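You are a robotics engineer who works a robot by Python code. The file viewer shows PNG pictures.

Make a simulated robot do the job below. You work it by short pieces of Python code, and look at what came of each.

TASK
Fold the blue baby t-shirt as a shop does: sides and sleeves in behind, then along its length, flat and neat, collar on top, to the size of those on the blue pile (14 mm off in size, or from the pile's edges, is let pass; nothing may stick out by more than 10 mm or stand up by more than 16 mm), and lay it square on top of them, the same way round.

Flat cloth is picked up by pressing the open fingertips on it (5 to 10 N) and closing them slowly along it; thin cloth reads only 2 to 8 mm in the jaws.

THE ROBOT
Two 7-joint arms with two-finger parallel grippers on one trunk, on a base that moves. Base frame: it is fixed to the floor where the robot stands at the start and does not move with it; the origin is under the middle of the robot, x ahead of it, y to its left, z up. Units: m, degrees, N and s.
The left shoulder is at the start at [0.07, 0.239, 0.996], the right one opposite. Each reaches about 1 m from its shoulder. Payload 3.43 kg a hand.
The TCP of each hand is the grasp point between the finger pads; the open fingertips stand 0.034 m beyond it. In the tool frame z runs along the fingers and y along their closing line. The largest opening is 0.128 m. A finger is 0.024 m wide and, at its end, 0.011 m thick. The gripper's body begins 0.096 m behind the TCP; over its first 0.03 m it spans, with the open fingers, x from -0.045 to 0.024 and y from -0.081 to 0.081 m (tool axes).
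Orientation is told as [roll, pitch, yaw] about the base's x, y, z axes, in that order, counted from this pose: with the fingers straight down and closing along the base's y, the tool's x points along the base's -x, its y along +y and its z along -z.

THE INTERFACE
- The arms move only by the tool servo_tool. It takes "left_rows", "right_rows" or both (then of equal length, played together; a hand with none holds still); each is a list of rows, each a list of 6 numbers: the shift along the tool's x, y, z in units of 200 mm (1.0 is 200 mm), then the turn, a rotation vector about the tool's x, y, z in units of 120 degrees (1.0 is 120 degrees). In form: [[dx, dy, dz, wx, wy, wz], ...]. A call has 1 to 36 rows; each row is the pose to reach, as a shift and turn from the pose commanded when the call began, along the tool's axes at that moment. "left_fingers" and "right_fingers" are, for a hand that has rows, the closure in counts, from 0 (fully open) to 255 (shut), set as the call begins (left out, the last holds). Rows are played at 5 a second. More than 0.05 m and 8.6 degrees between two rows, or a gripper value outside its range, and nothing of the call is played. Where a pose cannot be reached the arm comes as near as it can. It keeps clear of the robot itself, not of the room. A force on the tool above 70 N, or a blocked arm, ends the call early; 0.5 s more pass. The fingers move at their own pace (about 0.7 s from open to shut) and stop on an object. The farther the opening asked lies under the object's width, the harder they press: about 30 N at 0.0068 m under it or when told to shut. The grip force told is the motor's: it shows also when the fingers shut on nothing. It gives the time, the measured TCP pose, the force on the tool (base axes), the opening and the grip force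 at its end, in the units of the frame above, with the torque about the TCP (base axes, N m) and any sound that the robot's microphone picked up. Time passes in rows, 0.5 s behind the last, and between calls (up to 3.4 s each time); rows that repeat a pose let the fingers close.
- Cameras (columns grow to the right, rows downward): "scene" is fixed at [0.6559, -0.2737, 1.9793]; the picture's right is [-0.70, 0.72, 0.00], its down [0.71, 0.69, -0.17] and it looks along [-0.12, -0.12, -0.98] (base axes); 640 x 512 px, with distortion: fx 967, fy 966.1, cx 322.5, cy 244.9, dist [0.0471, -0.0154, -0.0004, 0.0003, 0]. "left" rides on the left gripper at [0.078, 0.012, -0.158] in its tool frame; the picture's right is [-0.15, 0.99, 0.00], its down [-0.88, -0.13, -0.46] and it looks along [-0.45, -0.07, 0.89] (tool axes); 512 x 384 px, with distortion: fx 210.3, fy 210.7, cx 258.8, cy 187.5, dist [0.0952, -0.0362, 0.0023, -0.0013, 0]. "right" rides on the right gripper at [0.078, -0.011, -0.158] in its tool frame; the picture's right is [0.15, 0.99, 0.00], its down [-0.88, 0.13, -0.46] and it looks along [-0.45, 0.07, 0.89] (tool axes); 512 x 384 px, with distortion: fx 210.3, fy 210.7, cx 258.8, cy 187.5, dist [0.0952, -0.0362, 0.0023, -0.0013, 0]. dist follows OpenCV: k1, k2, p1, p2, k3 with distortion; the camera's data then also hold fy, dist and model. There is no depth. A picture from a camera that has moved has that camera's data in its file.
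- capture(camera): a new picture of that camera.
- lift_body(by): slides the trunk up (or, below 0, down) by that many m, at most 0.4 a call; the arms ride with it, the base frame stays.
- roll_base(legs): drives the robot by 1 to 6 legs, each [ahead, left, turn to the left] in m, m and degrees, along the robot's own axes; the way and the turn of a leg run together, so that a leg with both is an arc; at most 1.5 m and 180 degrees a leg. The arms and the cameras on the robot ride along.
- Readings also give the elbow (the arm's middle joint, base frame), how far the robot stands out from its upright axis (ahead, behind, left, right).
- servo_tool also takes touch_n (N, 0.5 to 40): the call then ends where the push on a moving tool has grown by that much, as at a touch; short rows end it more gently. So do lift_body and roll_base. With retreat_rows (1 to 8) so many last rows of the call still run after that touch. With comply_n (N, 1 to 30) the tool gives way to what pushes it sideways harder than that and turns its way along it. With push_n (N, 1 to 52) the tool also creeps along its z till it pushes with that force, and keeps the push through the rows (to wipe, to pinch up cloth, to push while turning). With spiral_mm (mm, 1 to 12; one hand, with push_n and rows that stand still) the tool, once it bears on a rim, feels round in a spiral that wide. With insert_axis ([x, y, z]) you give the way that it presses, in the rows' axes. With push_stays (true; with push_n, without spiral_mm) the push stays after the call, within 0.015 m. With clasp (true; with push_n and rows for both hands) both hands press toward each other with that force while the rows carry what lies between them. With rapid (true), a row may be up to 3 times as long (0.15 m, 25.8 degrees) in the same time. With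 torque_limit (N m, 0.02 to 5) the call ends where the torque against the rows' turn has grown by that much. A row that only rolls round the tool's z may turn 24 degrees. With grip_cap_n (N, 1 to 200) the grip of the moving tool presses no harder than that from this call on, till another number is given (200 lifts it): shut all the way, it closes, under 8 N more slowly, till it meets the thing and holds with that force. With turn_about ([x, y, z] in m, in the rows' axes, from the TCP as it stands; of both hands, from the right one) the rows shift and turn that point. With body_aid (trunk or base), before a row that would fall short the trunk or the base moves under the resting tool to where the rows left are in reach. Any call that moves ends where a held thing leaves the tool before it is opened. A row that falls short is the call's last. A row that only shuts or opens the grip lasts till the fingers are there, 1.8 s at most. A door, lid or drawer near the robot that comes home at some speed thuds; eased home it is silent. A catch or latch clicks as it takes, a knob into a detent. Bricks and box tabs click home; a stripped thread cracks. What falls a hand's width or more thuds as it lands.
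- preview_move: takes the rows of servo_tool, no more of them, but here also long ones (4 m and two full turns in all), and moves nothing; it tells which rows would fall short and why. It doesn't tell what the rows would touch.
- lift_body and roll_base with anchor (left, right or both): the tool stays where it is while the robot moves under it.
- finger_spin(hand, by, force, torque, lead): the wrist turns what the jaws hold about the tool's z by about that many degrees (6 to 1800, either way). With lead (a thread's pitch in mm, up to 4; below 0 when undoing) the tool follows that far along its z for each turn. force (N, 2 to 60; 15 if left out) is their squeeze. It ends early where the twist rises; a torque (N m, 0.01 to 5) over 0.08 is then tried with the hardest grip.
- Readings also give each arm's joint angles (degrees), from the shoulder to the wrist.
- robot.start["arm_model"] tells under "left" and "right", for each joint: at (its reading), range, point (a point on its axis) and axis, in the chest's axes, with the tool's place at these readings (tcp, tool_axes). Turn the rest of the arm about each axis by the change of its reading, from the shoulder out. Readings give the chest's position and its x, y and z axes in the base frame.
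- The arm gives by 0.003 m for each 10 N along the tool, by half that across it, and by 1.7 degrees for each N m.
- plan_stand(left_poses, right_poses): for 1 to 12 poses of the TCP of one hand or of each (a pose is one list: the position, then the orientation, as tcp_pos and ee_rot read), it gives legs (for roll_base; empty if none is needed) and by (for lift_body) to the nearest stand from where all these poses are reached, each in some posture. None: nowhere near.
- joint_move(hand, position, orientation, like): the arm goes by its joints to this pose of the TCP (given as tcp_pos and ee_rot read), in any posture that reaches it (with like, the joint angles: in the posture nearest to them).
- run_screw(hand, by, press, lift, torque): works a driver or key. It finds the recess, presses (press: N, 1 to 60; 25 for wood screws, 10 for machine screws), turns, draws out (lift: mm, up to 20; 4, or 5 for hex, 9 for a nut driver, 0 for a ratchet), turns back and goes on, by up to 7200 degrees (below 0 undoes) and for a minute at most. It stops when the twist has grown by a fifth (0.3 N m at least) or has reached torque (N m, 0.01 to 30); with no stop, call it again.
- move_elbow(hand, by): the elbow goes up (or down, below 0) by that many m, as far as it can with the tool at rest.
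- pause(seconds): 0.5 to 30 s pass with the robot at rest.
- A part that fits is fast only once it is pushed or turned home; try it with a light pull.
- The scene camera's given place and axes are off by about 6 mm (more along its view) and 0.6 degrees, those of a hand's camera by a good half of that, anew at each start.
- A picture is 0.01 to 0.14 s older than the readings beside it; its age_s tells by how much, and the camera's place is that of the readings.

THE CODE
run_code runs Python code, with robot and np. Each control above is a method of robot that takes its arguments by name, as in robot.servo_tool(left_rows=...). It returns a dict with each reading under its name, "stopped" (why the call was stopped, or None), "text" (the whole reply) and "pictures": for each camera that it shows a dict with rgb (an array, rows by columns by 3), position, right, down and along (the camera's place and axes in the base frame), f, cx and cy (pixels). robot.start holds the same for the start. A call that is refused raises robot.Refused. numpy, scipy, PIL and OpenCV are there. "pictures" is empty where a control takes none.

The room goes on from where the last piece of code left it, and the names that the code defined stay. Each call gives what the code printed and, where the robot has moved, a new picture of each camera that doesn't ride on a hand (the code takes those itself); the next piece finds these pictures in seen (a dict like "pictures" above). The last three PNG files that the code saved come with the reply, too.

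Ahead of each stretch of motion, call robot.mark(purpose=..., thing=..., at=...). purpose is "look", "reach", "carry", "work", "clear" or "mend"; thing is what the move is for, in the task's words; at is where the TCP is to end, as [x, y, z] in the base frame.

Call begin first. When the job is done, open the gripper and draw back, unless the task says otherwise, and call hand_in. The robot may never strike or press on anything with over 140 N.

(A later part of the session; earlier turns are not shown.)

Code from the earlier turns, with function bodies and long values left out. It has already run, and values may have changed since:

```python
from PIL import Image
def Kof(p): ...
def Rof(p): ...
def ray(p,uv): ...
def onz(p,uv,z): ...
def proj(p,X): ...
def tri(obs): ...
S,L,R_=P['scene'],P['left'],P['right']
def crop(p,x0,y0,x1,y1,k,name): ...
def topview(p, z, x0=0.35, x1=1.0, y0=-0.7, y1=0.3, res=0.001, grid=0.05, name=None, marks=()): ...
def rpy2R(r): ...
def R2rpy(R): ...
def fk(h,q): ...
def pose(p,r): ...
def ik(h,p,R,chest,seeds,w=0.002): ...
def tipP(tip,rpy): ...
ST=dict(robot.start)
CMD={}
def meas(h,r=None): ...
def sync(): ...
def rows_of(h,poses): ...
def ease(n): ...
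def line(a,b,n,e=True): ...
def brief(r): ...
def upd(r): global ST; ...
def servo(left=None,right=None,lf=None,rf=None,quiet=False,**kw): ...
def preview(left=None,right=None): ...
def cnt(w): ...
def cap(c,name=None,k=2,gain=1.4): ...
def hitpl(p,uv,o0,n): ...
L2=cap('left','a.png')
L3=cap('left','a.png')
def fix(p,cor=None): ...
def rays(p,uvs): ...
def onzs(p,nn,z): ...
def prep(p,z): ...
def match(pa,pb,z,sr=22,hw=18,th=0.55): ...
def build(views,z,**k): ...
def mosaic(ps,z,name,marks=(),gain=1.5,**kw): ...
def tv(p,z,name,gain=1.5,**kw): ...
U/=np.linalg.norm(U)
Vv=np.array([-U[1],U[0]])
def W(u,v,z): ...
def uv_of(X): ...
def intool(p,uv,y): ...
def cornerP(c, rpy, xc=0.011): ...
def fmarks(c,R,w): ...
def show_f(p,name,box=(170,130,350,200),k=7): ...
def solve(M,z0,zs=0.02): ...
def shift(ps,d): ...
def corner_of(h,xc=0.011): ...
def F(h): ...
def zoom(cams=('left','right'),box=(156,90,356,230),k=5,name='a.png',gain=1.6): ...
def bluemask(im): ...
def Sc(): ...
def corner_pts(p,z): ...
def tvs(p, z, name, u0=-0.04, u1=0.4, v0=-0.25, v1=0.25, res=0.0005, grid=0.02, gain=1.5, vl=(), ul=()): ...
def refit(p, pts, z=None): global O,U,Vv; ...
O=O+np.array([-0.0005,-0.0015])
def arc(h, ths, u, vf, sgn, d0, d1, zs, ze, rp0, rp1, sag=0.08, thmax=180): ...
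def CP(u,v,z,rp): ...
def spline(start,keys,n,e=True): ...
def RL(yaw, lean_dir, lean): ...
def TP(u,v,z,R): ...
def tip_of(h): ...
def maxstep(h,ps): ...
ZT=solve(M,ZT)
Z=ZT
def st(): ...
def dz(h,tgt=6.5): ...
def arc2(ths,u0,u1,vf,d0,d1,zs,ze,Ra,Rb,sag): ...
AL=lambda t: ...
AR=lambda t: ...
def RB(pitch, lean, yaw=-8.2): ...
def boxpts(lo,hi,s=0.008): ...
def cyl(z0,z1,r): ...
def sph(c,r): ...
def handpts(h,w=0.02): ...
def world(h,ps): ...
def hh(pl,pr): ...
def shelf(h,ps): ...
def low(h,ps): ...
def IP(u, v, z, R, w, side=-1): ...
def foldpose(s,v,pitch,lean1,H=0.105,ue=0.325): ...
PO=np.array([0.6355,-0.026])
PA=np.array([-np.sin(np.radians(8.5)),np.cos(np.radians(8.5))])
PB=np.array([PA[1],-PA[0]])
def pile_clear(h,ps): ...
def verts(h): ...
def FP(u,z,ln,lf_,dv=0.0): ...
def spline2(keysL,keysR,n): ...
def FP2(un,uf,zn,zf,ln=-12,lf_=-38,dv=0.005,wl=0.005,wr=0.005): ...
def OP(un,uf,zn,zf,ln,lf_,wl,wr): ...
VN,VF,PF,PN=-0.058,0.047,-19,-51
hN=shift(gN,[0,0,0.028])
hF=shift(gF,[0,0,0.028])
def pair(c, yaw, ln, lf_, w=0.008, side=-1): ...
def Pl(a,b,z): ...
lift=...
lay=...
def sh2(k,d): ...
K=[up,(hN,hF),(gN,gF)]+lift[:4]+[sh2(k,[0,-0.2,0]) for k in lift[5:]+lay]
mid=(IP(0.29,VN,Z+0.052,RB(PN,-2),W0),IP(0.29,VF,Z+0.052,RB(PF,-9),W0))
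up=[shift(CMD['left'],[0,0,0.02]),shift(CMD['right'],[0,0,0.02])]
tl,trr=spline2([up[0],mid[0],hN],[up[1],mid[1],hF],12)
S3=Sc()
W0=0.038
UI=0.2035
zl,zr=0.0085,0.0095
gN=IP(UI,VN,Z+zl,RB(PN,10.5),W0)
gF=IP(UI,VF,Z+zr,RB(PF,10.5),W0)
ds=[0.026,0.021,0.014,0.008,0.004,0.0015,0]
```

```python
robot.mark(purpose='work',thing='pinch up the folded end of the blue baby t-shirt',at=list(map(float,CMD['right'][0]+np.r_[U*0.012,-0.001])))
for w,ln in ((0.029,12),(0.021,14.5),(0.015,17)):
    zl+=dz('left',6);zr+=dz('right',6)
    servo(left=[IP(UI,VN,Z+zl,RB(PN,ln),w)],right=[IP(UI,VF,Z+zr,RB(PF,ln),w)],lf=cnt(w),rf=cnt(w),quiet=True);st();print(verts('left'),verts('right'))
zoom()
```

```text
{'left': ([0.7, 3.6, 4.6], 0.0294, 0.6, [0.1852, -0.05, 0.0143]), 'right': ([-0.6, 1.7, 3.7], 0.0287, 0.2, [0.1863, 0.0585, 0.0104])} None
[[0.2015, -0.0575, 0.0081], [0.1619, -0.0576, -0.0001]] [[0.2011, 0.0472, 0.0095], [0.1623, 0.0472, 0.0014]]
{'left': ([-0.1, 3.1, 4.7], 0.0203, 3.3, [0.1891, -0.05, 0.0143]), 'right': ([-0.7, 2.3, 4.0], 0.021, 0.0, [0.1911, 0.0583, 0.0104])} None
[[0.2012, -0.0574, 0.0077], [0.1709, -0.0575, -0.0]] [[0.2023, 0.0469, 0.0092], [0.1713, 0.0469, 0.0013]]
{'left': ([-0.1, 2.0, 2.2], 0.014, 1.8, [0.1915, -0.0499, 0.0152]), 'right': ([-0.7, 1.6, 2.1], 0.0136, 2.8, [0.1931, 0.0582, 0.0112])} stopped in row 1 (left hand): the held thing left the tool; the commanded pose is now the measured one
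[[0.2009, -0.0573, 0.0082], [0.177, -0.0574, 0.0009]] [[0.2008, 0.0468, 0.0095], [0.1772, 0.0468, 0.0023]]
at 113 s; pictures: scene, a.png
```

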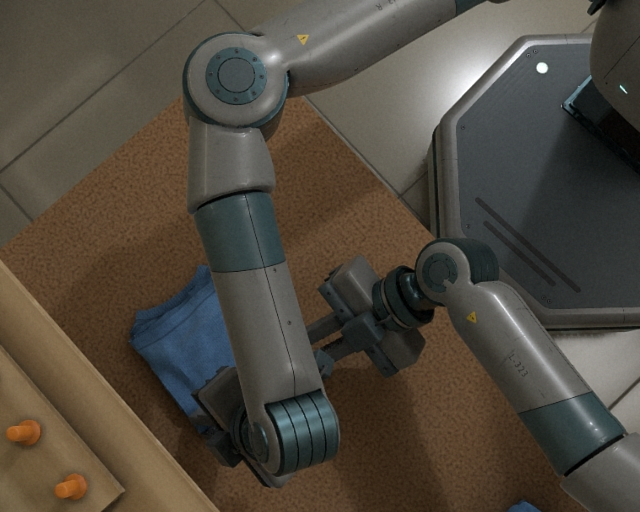

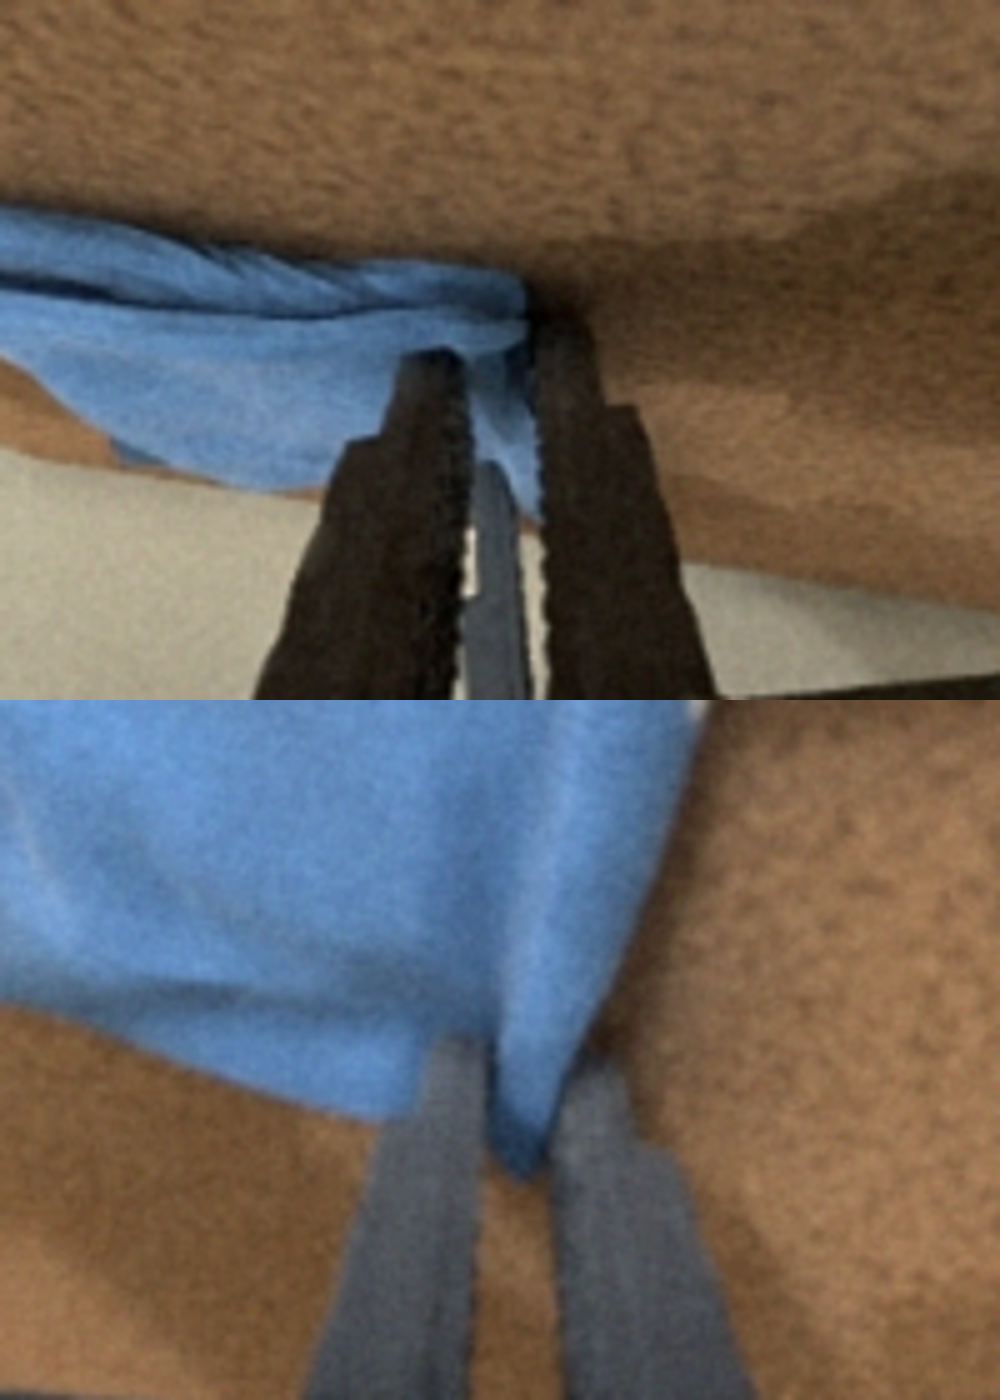

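```python
a=IP(0.202,VN,Z+0.0058,RB(PN,19),0.009);b=IP(0.202,VF,Z+0.007,RB(PF,19),0.009)
servo(left=[a,a,a],right=[b,b,b],lf=255,rf=255,quiet=True);st();print(verts('left'),verts('right'))
zoom()
```

```text
{'left': ([0.0, 4.0, 5.7], 0.0066, 22.5, [0.1931, -0.0503, 0.015]), 'right': ([-0.4, 2.6, 5.8], 0.0084, 14.2, [0.1942, 0.0574, 0.0109])} None
[[0.1993, -0.0578, 0.0072], [0.1826, -0.0579, 0.0015]] [[0.1995, 0.0461, 0.0085], [0.1811, 0.046, 0.0022]]
at 114 s; pictures: scene, a.png
```

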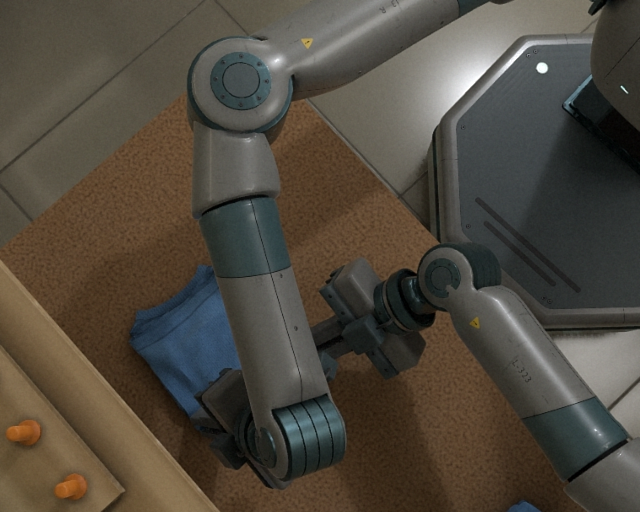

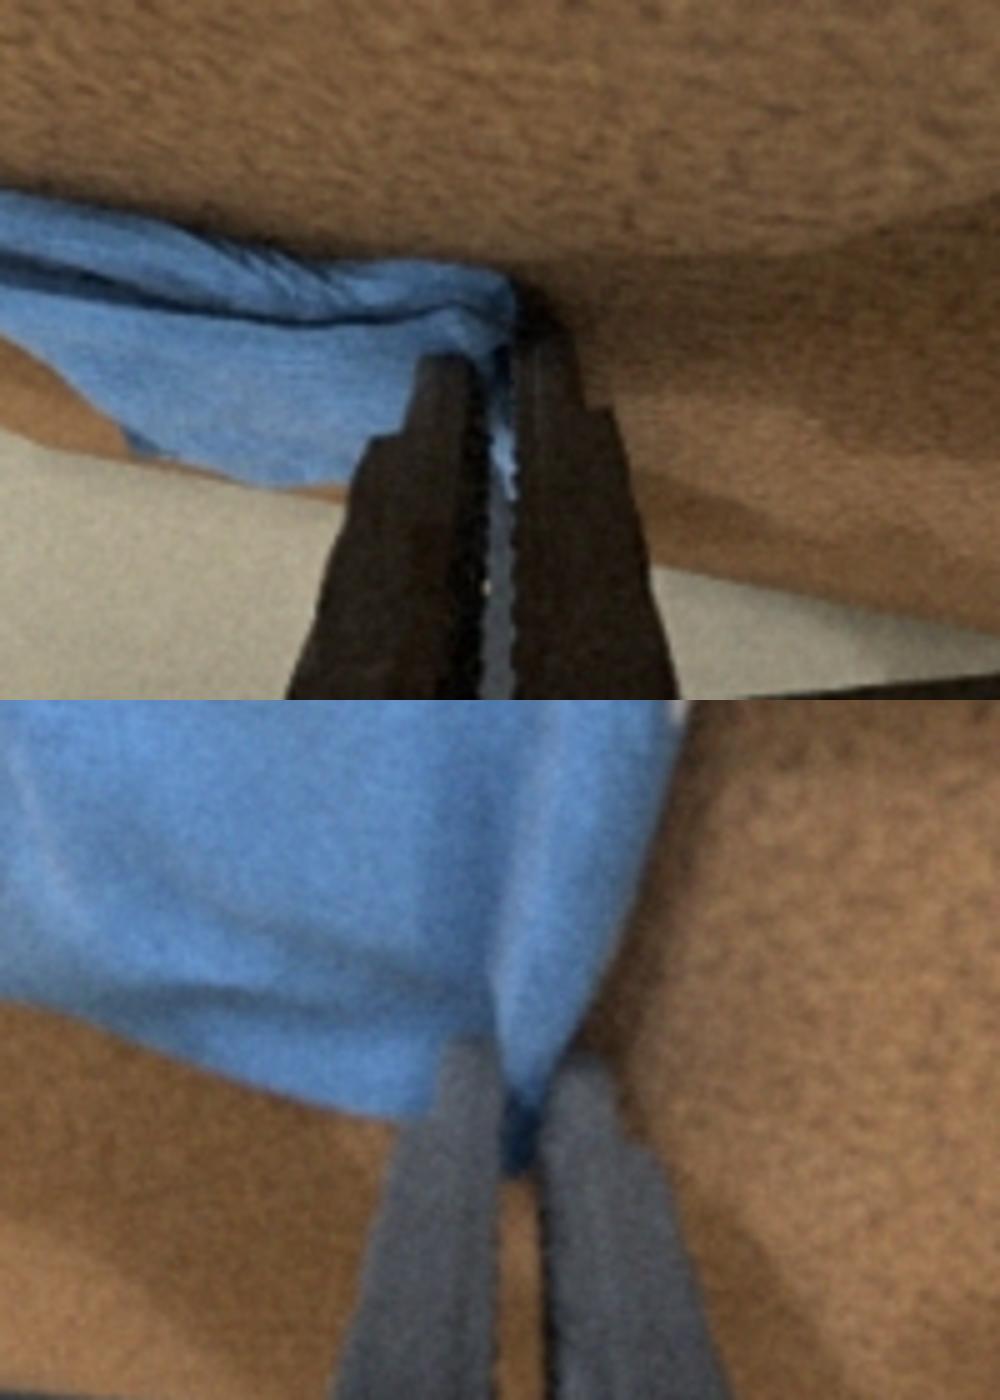

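```python
c0=W(0.200,-0.0015,Z+0.008)
lift=[pair(c0+[-0.002,-0.002,0.022],-8.2,17,17),pair(c0+[-0.014,-0.008,0.085],-7.5,7,4),pair(c0+[-0.036,0.0,0.15],-5,1,-4),pair(c0+[-0.06,0.04,0.205],0,0,-8),pair([0.625,-0.20,1.045],7,0,-10)]
tl,trr=spline2([k[0] for k in lift],[k[1] for k in lift],22)
print(maxstep('right',trr),min(hh(a,b) for a,b in zip(tl,trr)),min(shelf('right',b) for b in trr))
r=preview(left=tl,right=trr)
if 'every row' in r['text']:
    robot.mark(purpose='carry',thing='folded blue baby t-shirt to the blue pile',at=list(map(float,lay[-1][1][0])))
    servo(left=tl,right=trr);st()
    L11=cap('left','a.png');R11=cap('right','b.png')
```

```text
(np.float64(0.022), np.float64(3.2)) 0.031210868982004383 0.03963116710001353
every row is in reach
t 119.7 stopped None
  left [0.5499, -0.206, 1.075] [0.0, -50.8, 6.9] F [2.8, 0.5, -3.8] w 0.0059 g 20.6 q [126.4, 13.2, -88.2, 117.7, 78.1, -100.1, 108.1] el [0.41, 0.106, 1.25]
  right [0.6732, -0.1965, 1.08] [10.6, -18.8, 3.6] F [-0.3, -0.8, 0.3] w 0.0073 g 12.1 q [110.9, 14.9, -73.9, 78.1, -85.9, 96.4, -118.8] el [0.463, -0.518, 1.156]
  chest [0.0047, -0.2009, 0.9966] ["left joints allow a turn about the tool's z of: [280.0, -60.0]", "right joints allow a turn about the tool's z of: [290.0, -50.0]"]
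{'left': ([2.2, -0.2, -2.4], 0.0059, 20.6, [0.0674, -0.1477, 0.2545]), 'right': ([0.0, -0.2, 0.3], 0.0073, 12.1, [0.0389, -0.0432, 0.2493])} None
at 120 s; pictures: scene, a.png, b.png
```

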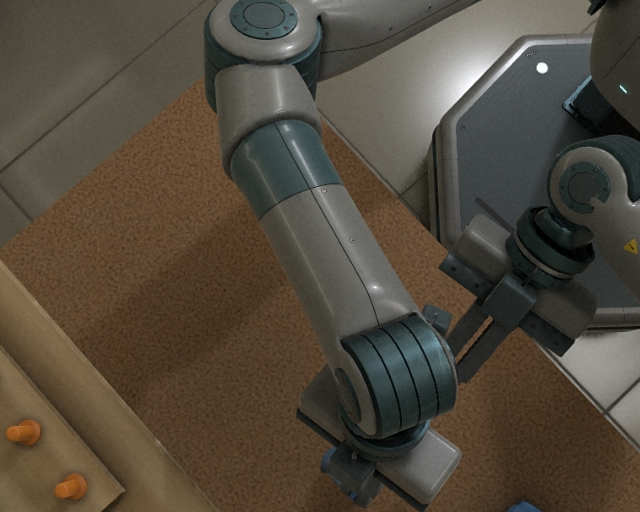

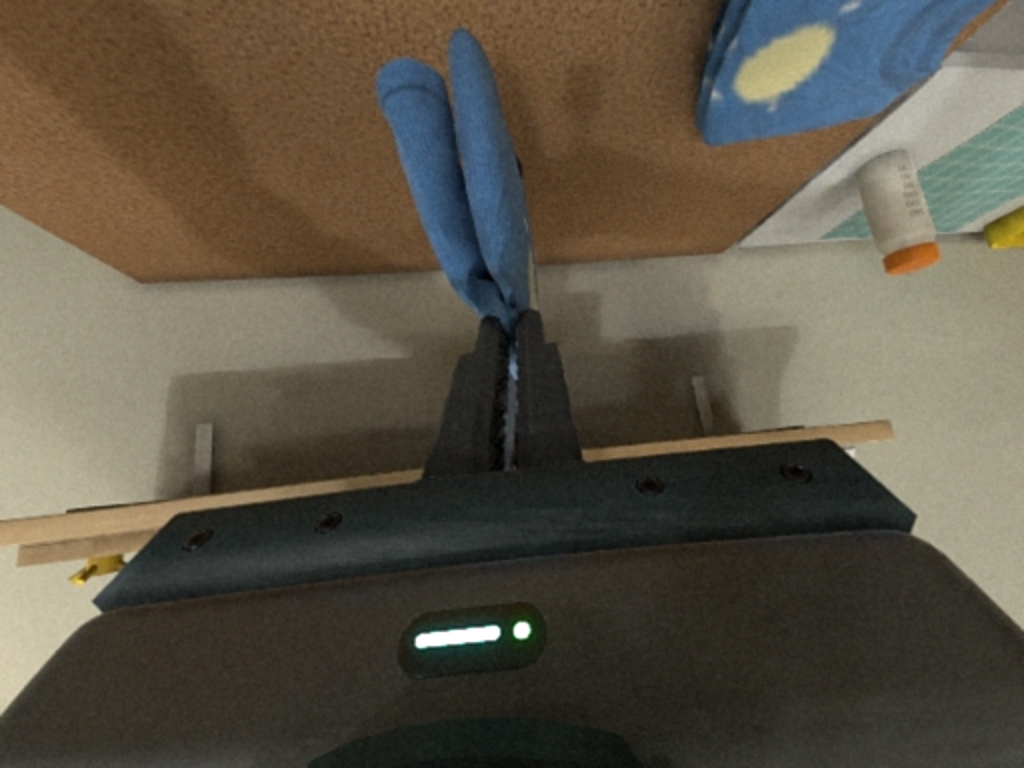

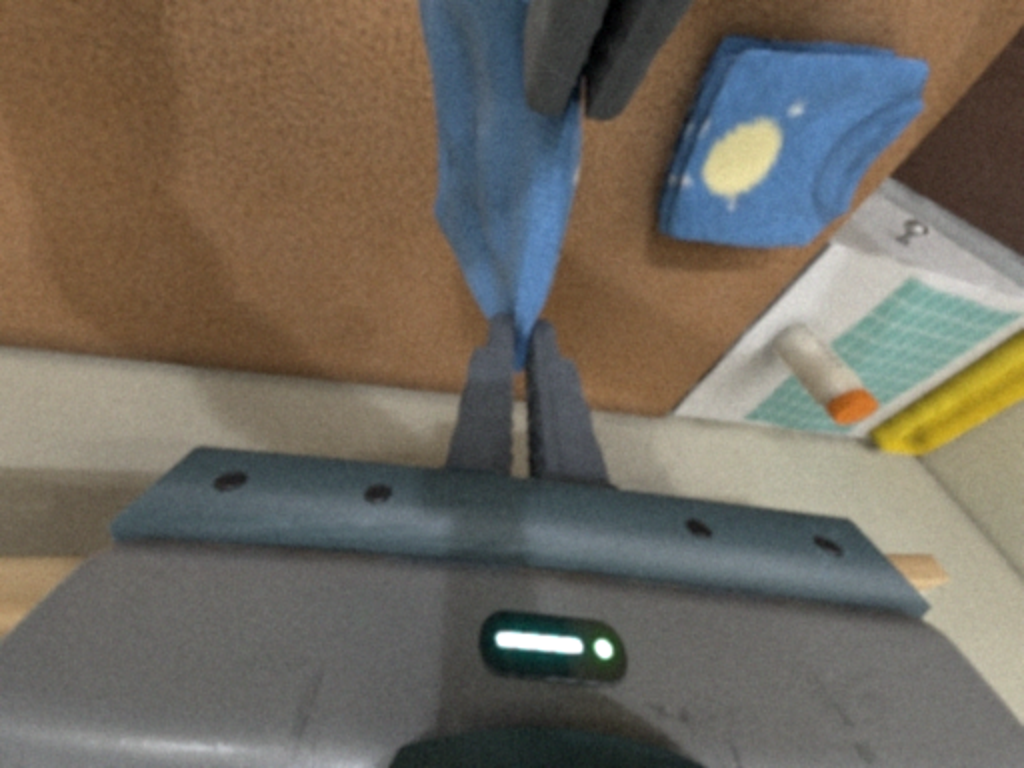

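```python
def tvp(p,z,name=None,**k):
    global O,U,Vv
    sv=(O,U,Vv);O,U,Vv=PO,-PA,PB
    try: I=tvs(p,z,name,**{**dict(u0=-0.21,u1=0.04,v0=-0.1,v1=0.1,res=0.0004,vl=(-0.074,0.074),ul=(0,-0.174)),**k})
    finally: O,U,Vv=sv
    return I
def side(ims,name):
    I=Image.new('RGB',(sum(i.width for i in ims),max(i.height for i in ims)));x=0
    for i in ims:I.paste(i,(x,0));x+=i.width
    I.save(name)
def ab(X): d=np.array(X)[:2]-PO;return np.r_[d@PA,d@PB,X[2]].round(4)
for nm,obs in [('star',[(L,(302.3,70.2)),(L2,(253.3,104.2)),(L3,(426,64))]),('collar n',[(L,(399.5,30)),(L2,(345,62))]),('collar f',[(L,(397,108)),(L2,(344,118.5))])]:
    X,e=tri([(fix(p),uv) for p,uv in obs]);print(nm,ab(X),np.round(e,4))
side([tvp(L,0.851),tvp(L2,0.851)],'a.png')
cN=corner_of('left');bb=np.array([np.cos(np.radians(7)),np.sin(np.radians(7)),0])
for nm,uv,off in [('shoulder',(231,15),-0.008),('hem',(203,29),-0.016)]:print(nm,(hitpl(fix(L11),uv,cN+bb*off,bb)-cN).round(3))
r=robot.roll_base(legs=[[0.0,0.2,0.0]]);upd(r);sync();brief(r);print(r['robot x, y, heading'])
L12=cap('left','b.png');R12=cap('right','c.png')
```

```text
star [ 0.0645 -0.0362  0.8574] [0.0001 0.0001 0.0001]
collar n [ 0.1765 -0.0415  0.852 ] [0.0001 0.0001]
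collar f [0.1766 0.0442 0.8491] [0.0003 0.0003]
shoulder [-0.007 -0.008 -0.156]
hem [-0.011 -0.038 -0.136]
t 122.3 stopped None
  left [0.5493, -0.0052, 1.075] [0.0, -50.8, 7.1] F [1.7, 0.0, -3.2] w 0.0059 g 20.6 q [126.4, 13.2, -88.2, 117.6, 78.0, -100.1, 108.1] el [0.409, 0.306, 1.25]
  right [0.6722, 0.0049, 1.0799] [10.6, -18.8, 3.7] F [-0.3, -0.1, 0.1] w 0.0073 g 11.5 q [110.8, 14.9, -73.9, 78.1, -85.9, 96.4, -118.8] el [0.463, -0.318, 1.156]
  chest [0.0037, -0.0013, 0.9966] []
[-0.0031, -0.0027, 0.2]
at 124 s; pictures: scene, a.png, b.png, c.png
```

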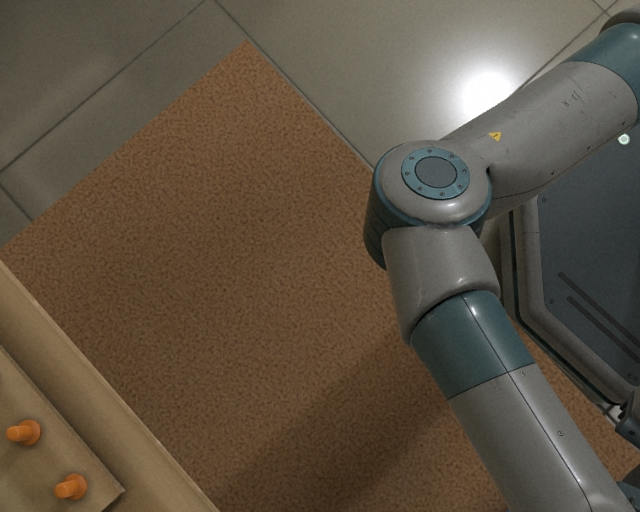

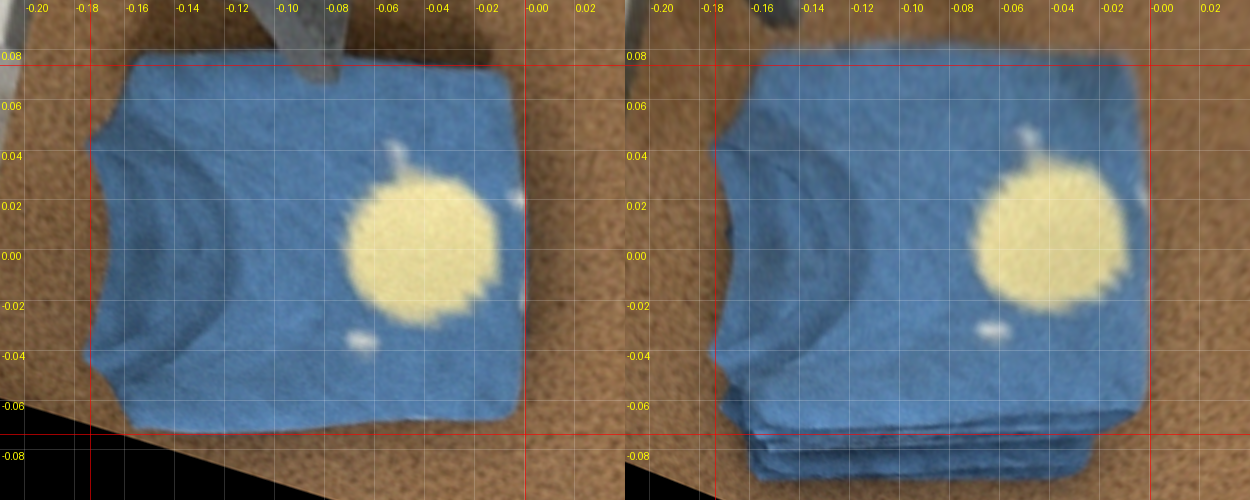

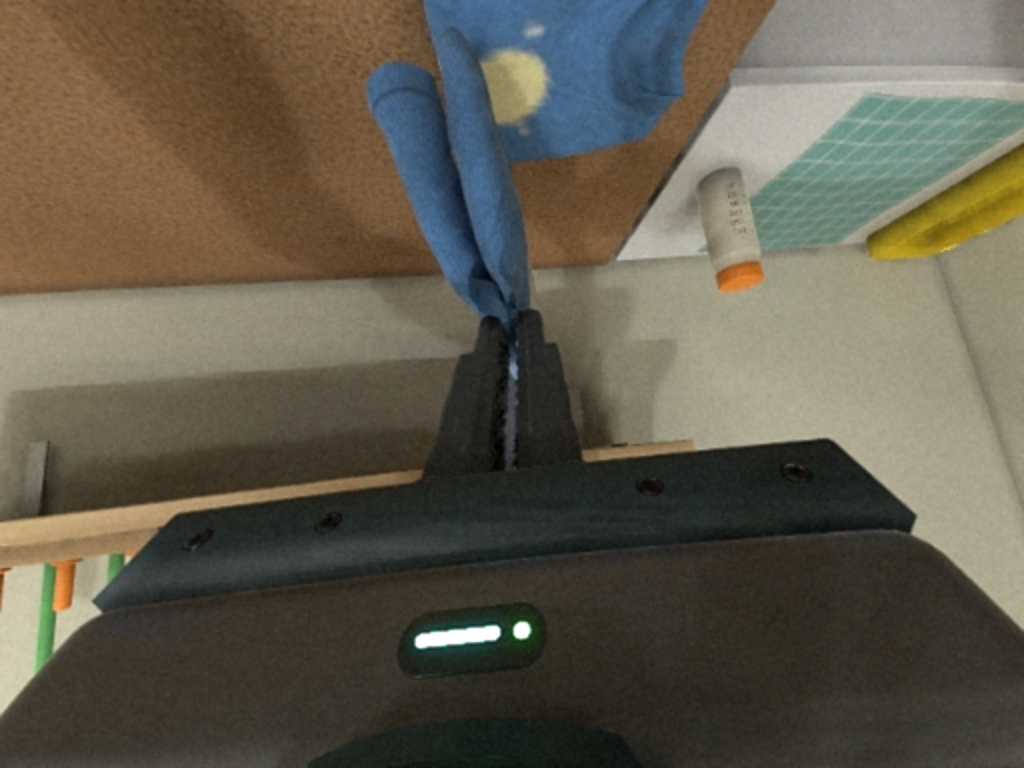

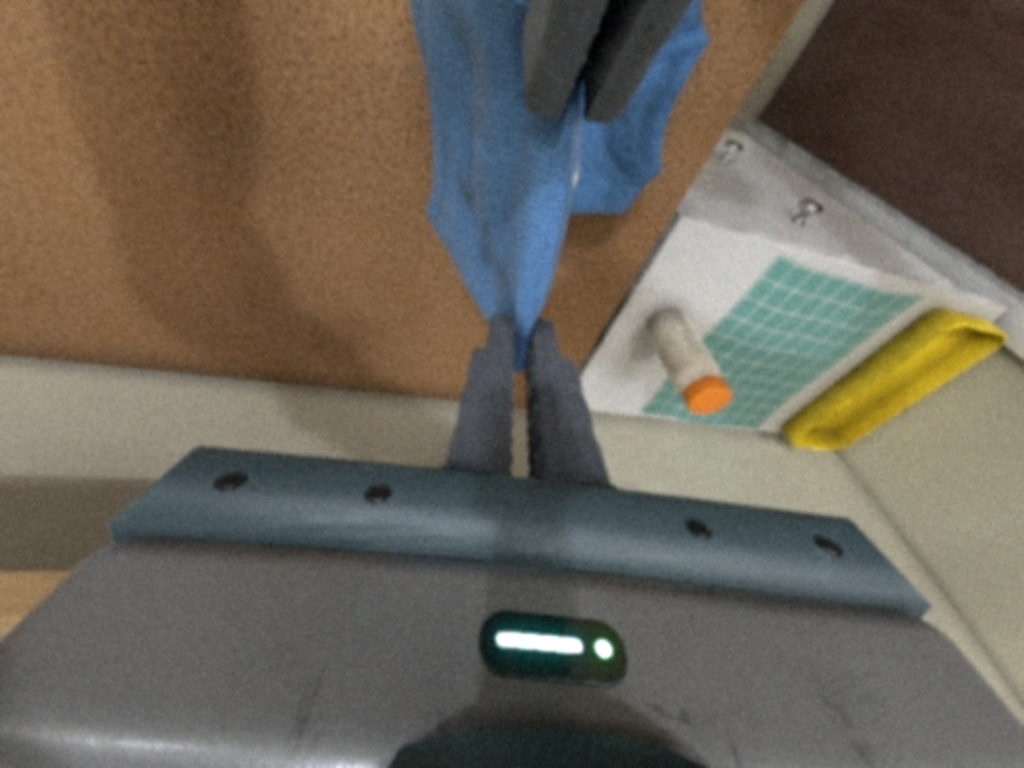

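```python
B0=0.002
def LP(a,z,ln,lf_,b=None,yaw=8.5): return pair(Pl(a,B0 if b is None else b,z),yaw,ln,lf_,w=0.007)
ks=[LP(0.11,1.04,0,-10),LP(0.20,1.025,0,-10),LP(0.228,1.0,0,-10),LP(0.215,0.981,-1,-10),LP(0.165,0.976,-5,-12),LP(0.125,0.966,-12,-18)]
tl,trr=spline2([k[0] for k in ks],[k[1] for k in ks],28)
print(maxstep('right',trr),min(hh(a,b) for a,b in zip(tl,trr)),min(shelf('right',b) for b in trr))
r=preview(left=tl,right=trr)
if 'every row' in r['text']:
    servo(left=tl,right=trr);st()
    L13=cap('left','a.png',gain=1.7);R13=cap('right','b.png')
```

```text
(np.float64(0.017), np.float64(1.4)) 0.029734439221668362 0.1016105024421553
every row is in reach
t 130.8 stopped None
  left [0.545, 0.0833, 0.9971] [18.7, -49.4, -6.0] F [3.2, -0.2, -3.5] w 0.0059 g 20.2 q [127.9, 18.6, -101.9, 129.8, 75.8, -98.5, 109.2] el [0.4, 0.346, 1.248]
  right [0.6683, 0.0968, 1.0012] [18.7, -18.1, 2.3] F [0.3, 0.4, 0.7] w 0.0073 g 11.4 q [103.4, 9.8, -75.2, 81.2, -90.0, 85.0, -111.4] el [0.485, -0.28, 1.104]
  chest [0.0038, -0.0019, 0.9966] ["left joints allow a turn about the tool's z of: [280.0, -60.0]", "right joints allow a turn about the tool's z of: [280.0, -60.0]"]
{'left': ([2.6, -0.9, -2.1], 0.0059, 20.2, [-0.2231, -0.1956, 0.1771]), 'right': ([0.6, 1.0, 0.7], 0.0073, 11.4, [-0.2549, -0.0917, 0.1716])} None
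at 131 s; pictures: scene, a.png, b.png
```

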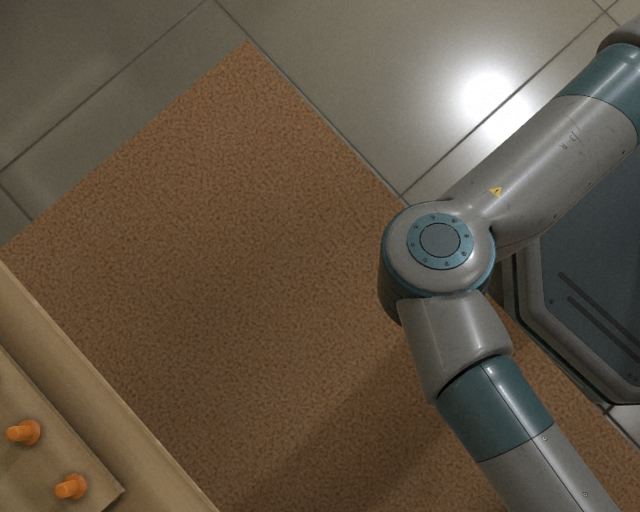

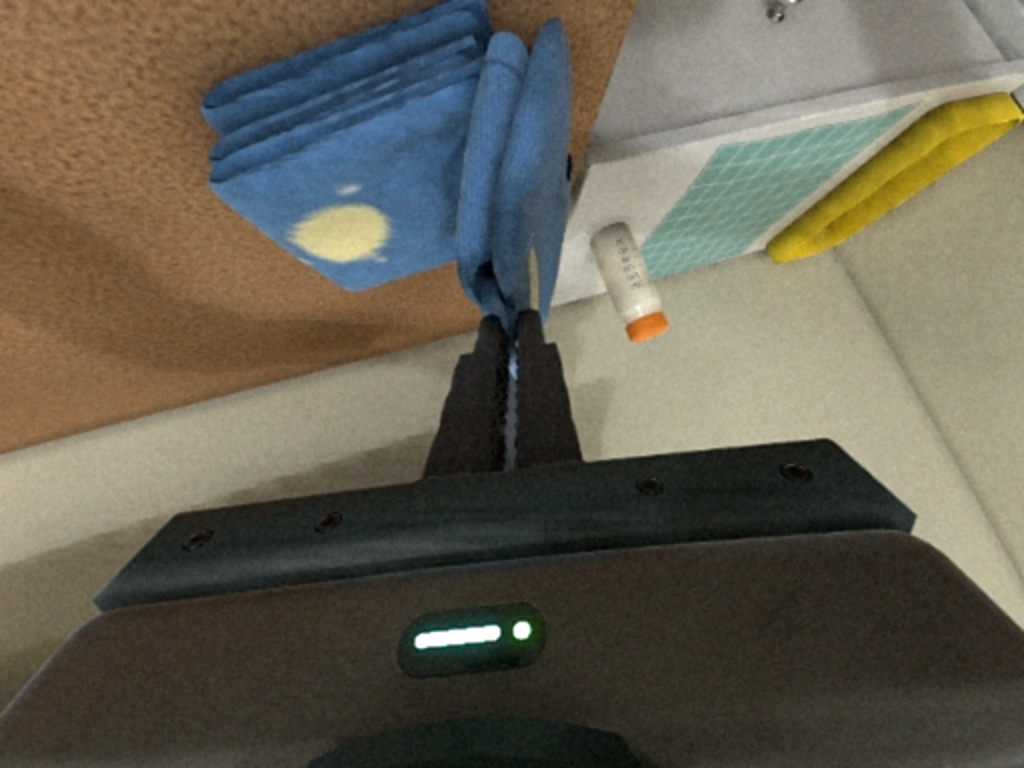

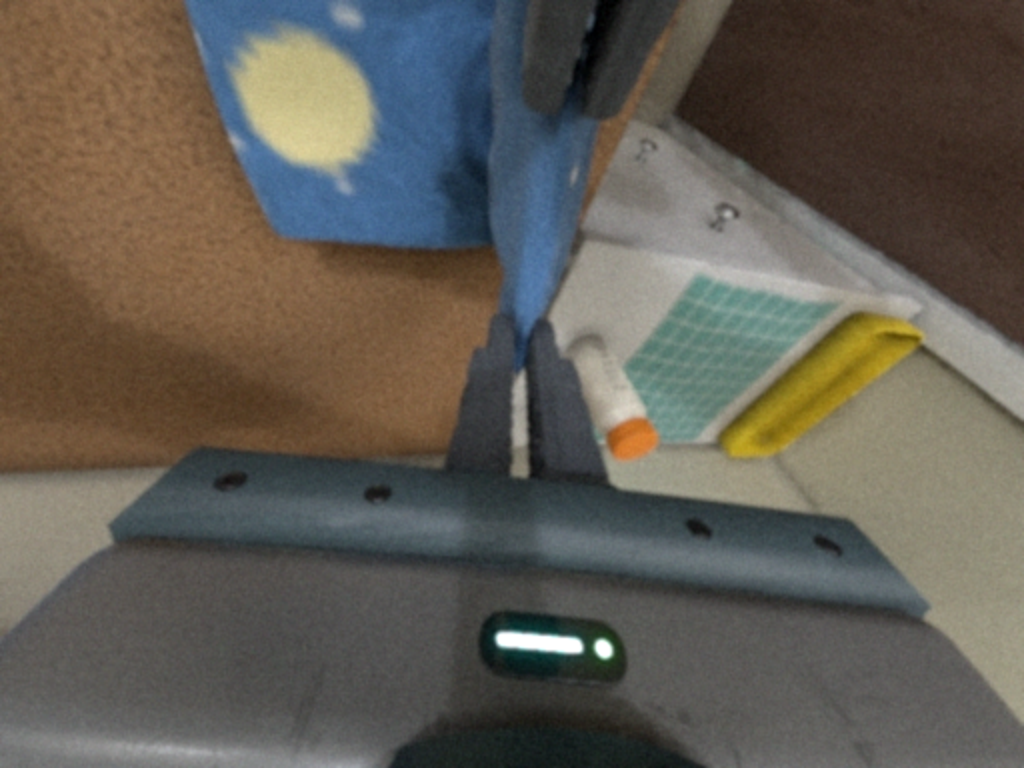

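```python
ks=[LP(0.086,0.947,-22,-28),LP(0.056,0.917,-33,-39),LP(0.037,0.888,-41,-46)]
tl,trr=spline2([k[0] for k in ks],[k[1] for k in ks],14)
print(maxstep('right',trr),min(hh(a,b) for a,b in zip(tl,trr)))
r=preview(left=tl,right=trr)
if 'every row' in r['text']:
    servo(left=tl,right=trr,quiet=True);st()
    L14=cap('left','a.png',gain=1.7);R14=cap('right','b.png')
```

```text
(np.float64(0.013), np.float64(2.8)) 0.03131124493183786
every row is in reach
{'left': ([3.3, -2.5, -2.4], 0.0056, 19.4, [-0.1339, -0.1681, 0.0984]), 'right': ([1.7, 0.6, 1.6], 0.0073, 11.1, [-0.1672, -0.0655, 0.0946])} None
at 135 s; pictures: scene, a.png, b.png
```

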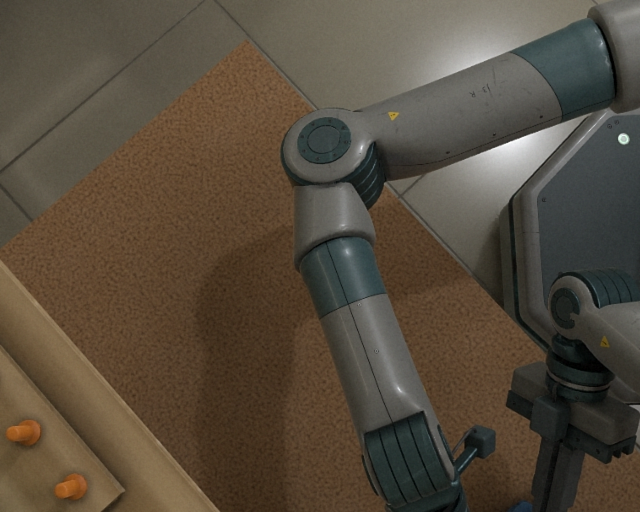

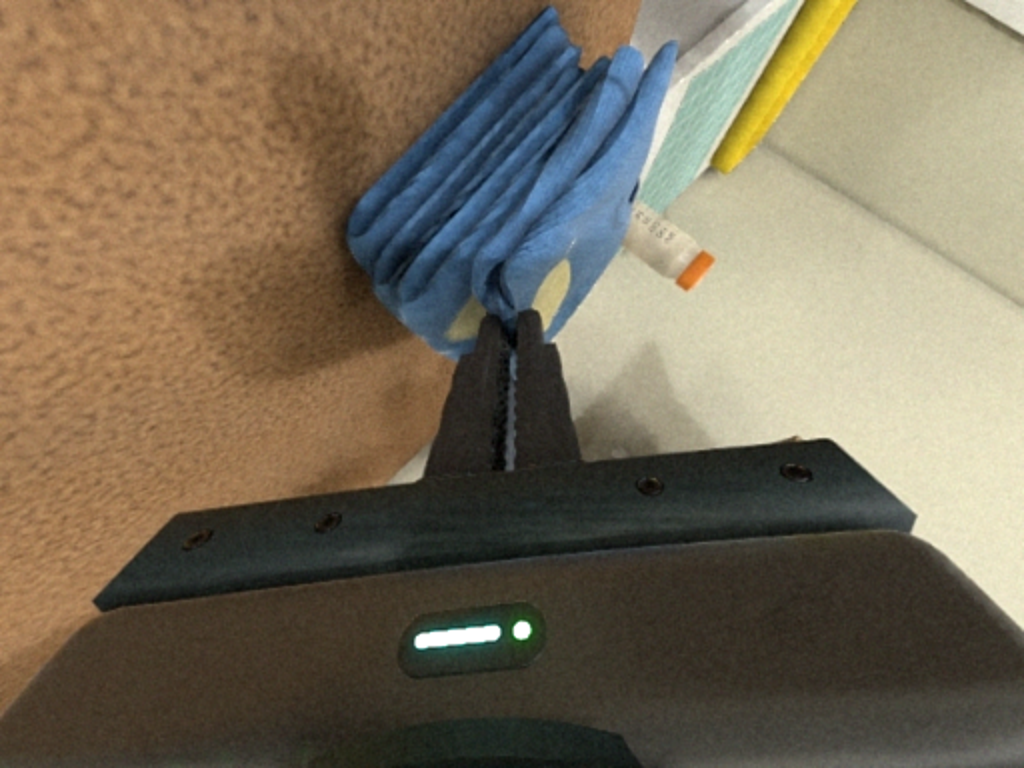

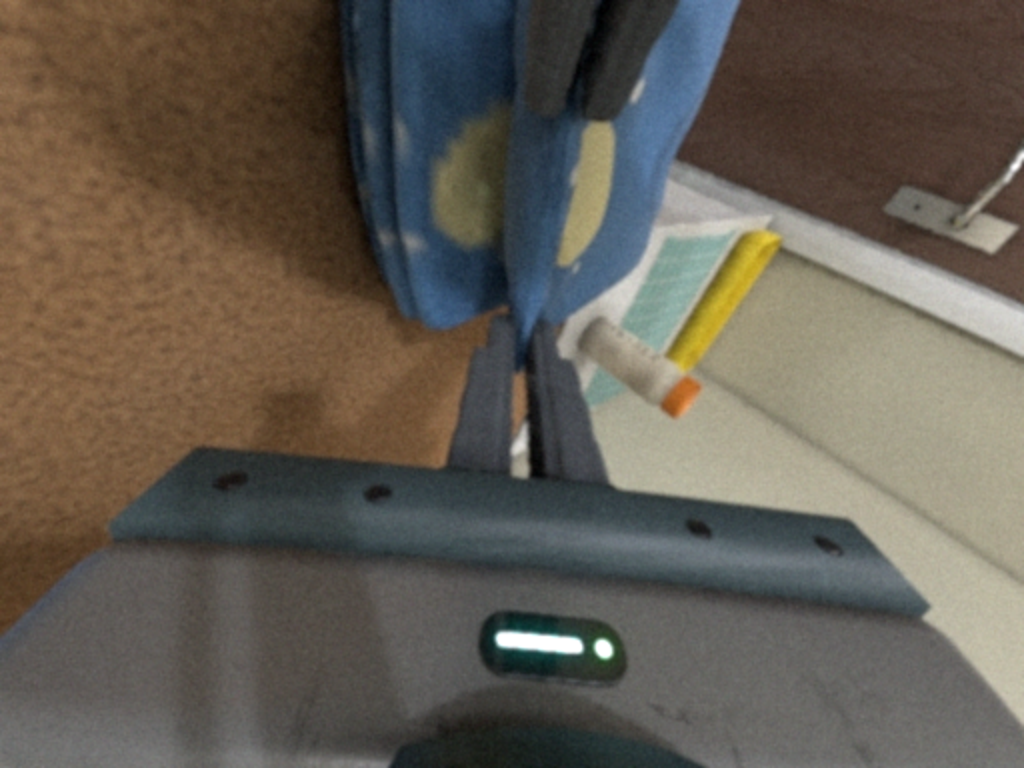

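```python
print(ST['time'],ST['left_width'],ST['right_width'])
L14=cap('left');R14=cap('right')
def onb(p,uv,b): return ab(hitpl(fix(p),uv,Pl(0,b,0),np.r_[PB,0]))
for nm,uv in [('my tip/shoulder',(336,21.5)),('my hem',(314,24)),('pile shoulder',(301.5,29)),('pile low shoulder',(276.5,4)),('pile nose',(203,150))]:
    print(nm,onb(L14,uv,-0.045),onb(L14,uv,-0.07))
print(ab(corner_of('left')),ab(corner_of('right')))
Image.fromarray(np.clip(L14['rgb']*2.0,0,255).astype('u1')).crop((160,0,360,190)).resize((1200,1140),Image.BICUBIC).save('a.png')
side([tvp(R14,0.875,res=0.0003)],'b.png')
```

```text
135.1 0.0056 0.0073
my tip/shoulder [ 0.2081 -0.045   0.8522] [ 0.1829 -0.07    0.8646]
my hem [ 0.1922 -0.045   0.8355] [ 0.1689 -0.07    0.8499]
pile shoulder [ 0.1796 -0.045   0.8287] [ 0.1579 -0.07    0.844 ]
pile low shoulder [ 0.1869 -0.045   0.7856] [ 0.1643 -0.07    0.8061]
pile nose [ 0.0093 -0.045   0.8423] [ 0.0084 -0.07    0.8559]
[ 0.0382 -0.0533  0.891 ] [0.0374 0.0511 0.8912]
at 135 s; pictures: a.png, b.png
```

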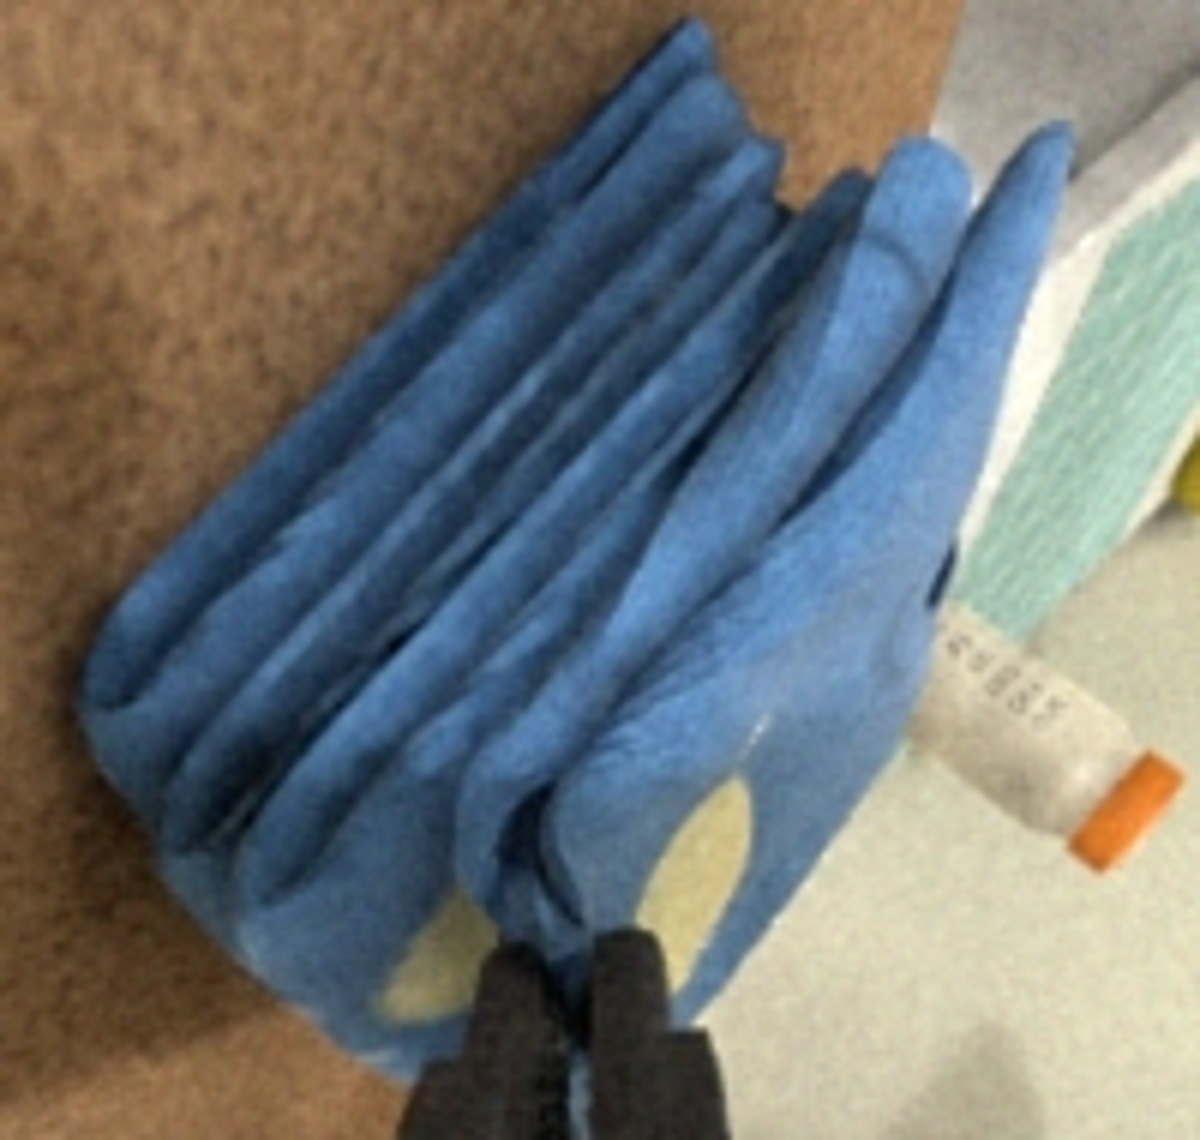

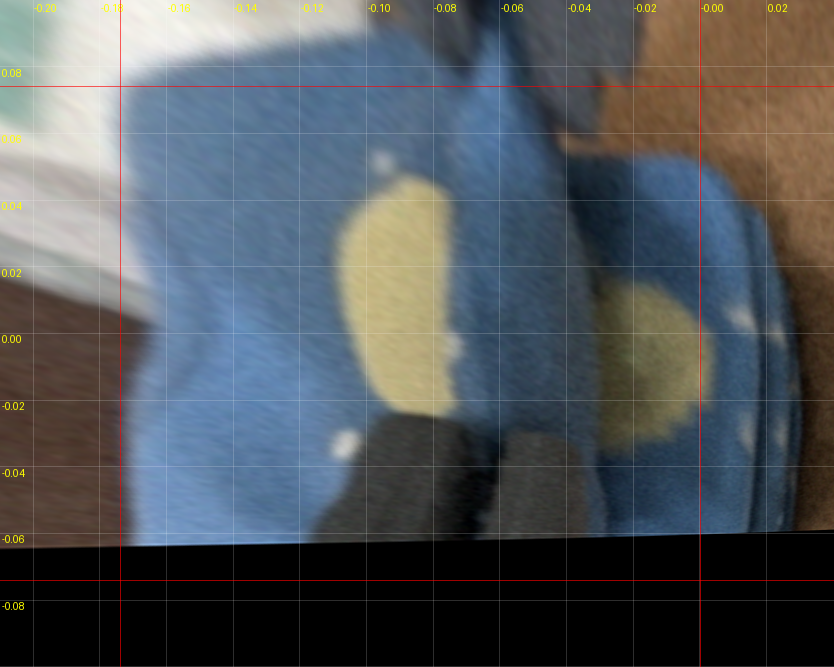

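```python
ks=[LP(0.025,0.879,-44,-49),LP(0.016,0.871,-46,-52)]
tl,trr=spline2([k[0] for k in ks],[k[1] for k in ks],8)
print(min(hh(a,b) for a,b in zip(tl,trr)),low('left',tl[-1]),low('right',trr[-1]))
r=preview(left=tl,right=trr)
if 'every row' in r['text']:
    robot.mark(purpose='carry',thing='folded blue baby t-shirt onto the blue pile',at=list(map(float,trr[-1][0])))
    servo(left=tl,right=trr,quiet=True);st()
    print(ab(corner_of('left')),ab(corner_of('right')))
    L15=cap('left');R15=cap('right','b.png',gain=1.6)
    Image.fromarray(np.clip(L15['rgb']*2.0,0,255).astype('u1')).crop((170,0,370,190)).resize((1200,1140),Image.BICUBIC).save('a.png')
```

```text
0.031299735600429465 0.065501163569882 0.08377529006977813
every row is in reach
{'left': ([3.6, -1.6, -1.9], 0.0059, 19.9, [-0.1134, -0.162, 0.0813]), 'right': ([1.8, 0.8, 1.9], 0.0073, 11.3, [-0.1467, -0.0597, 0.0773])} None
[ 0.0173 -0.0534  0.8744] [0.0164 0.0507 0.8742]
at 139 s; pictures: scene, b.png, a.png
```

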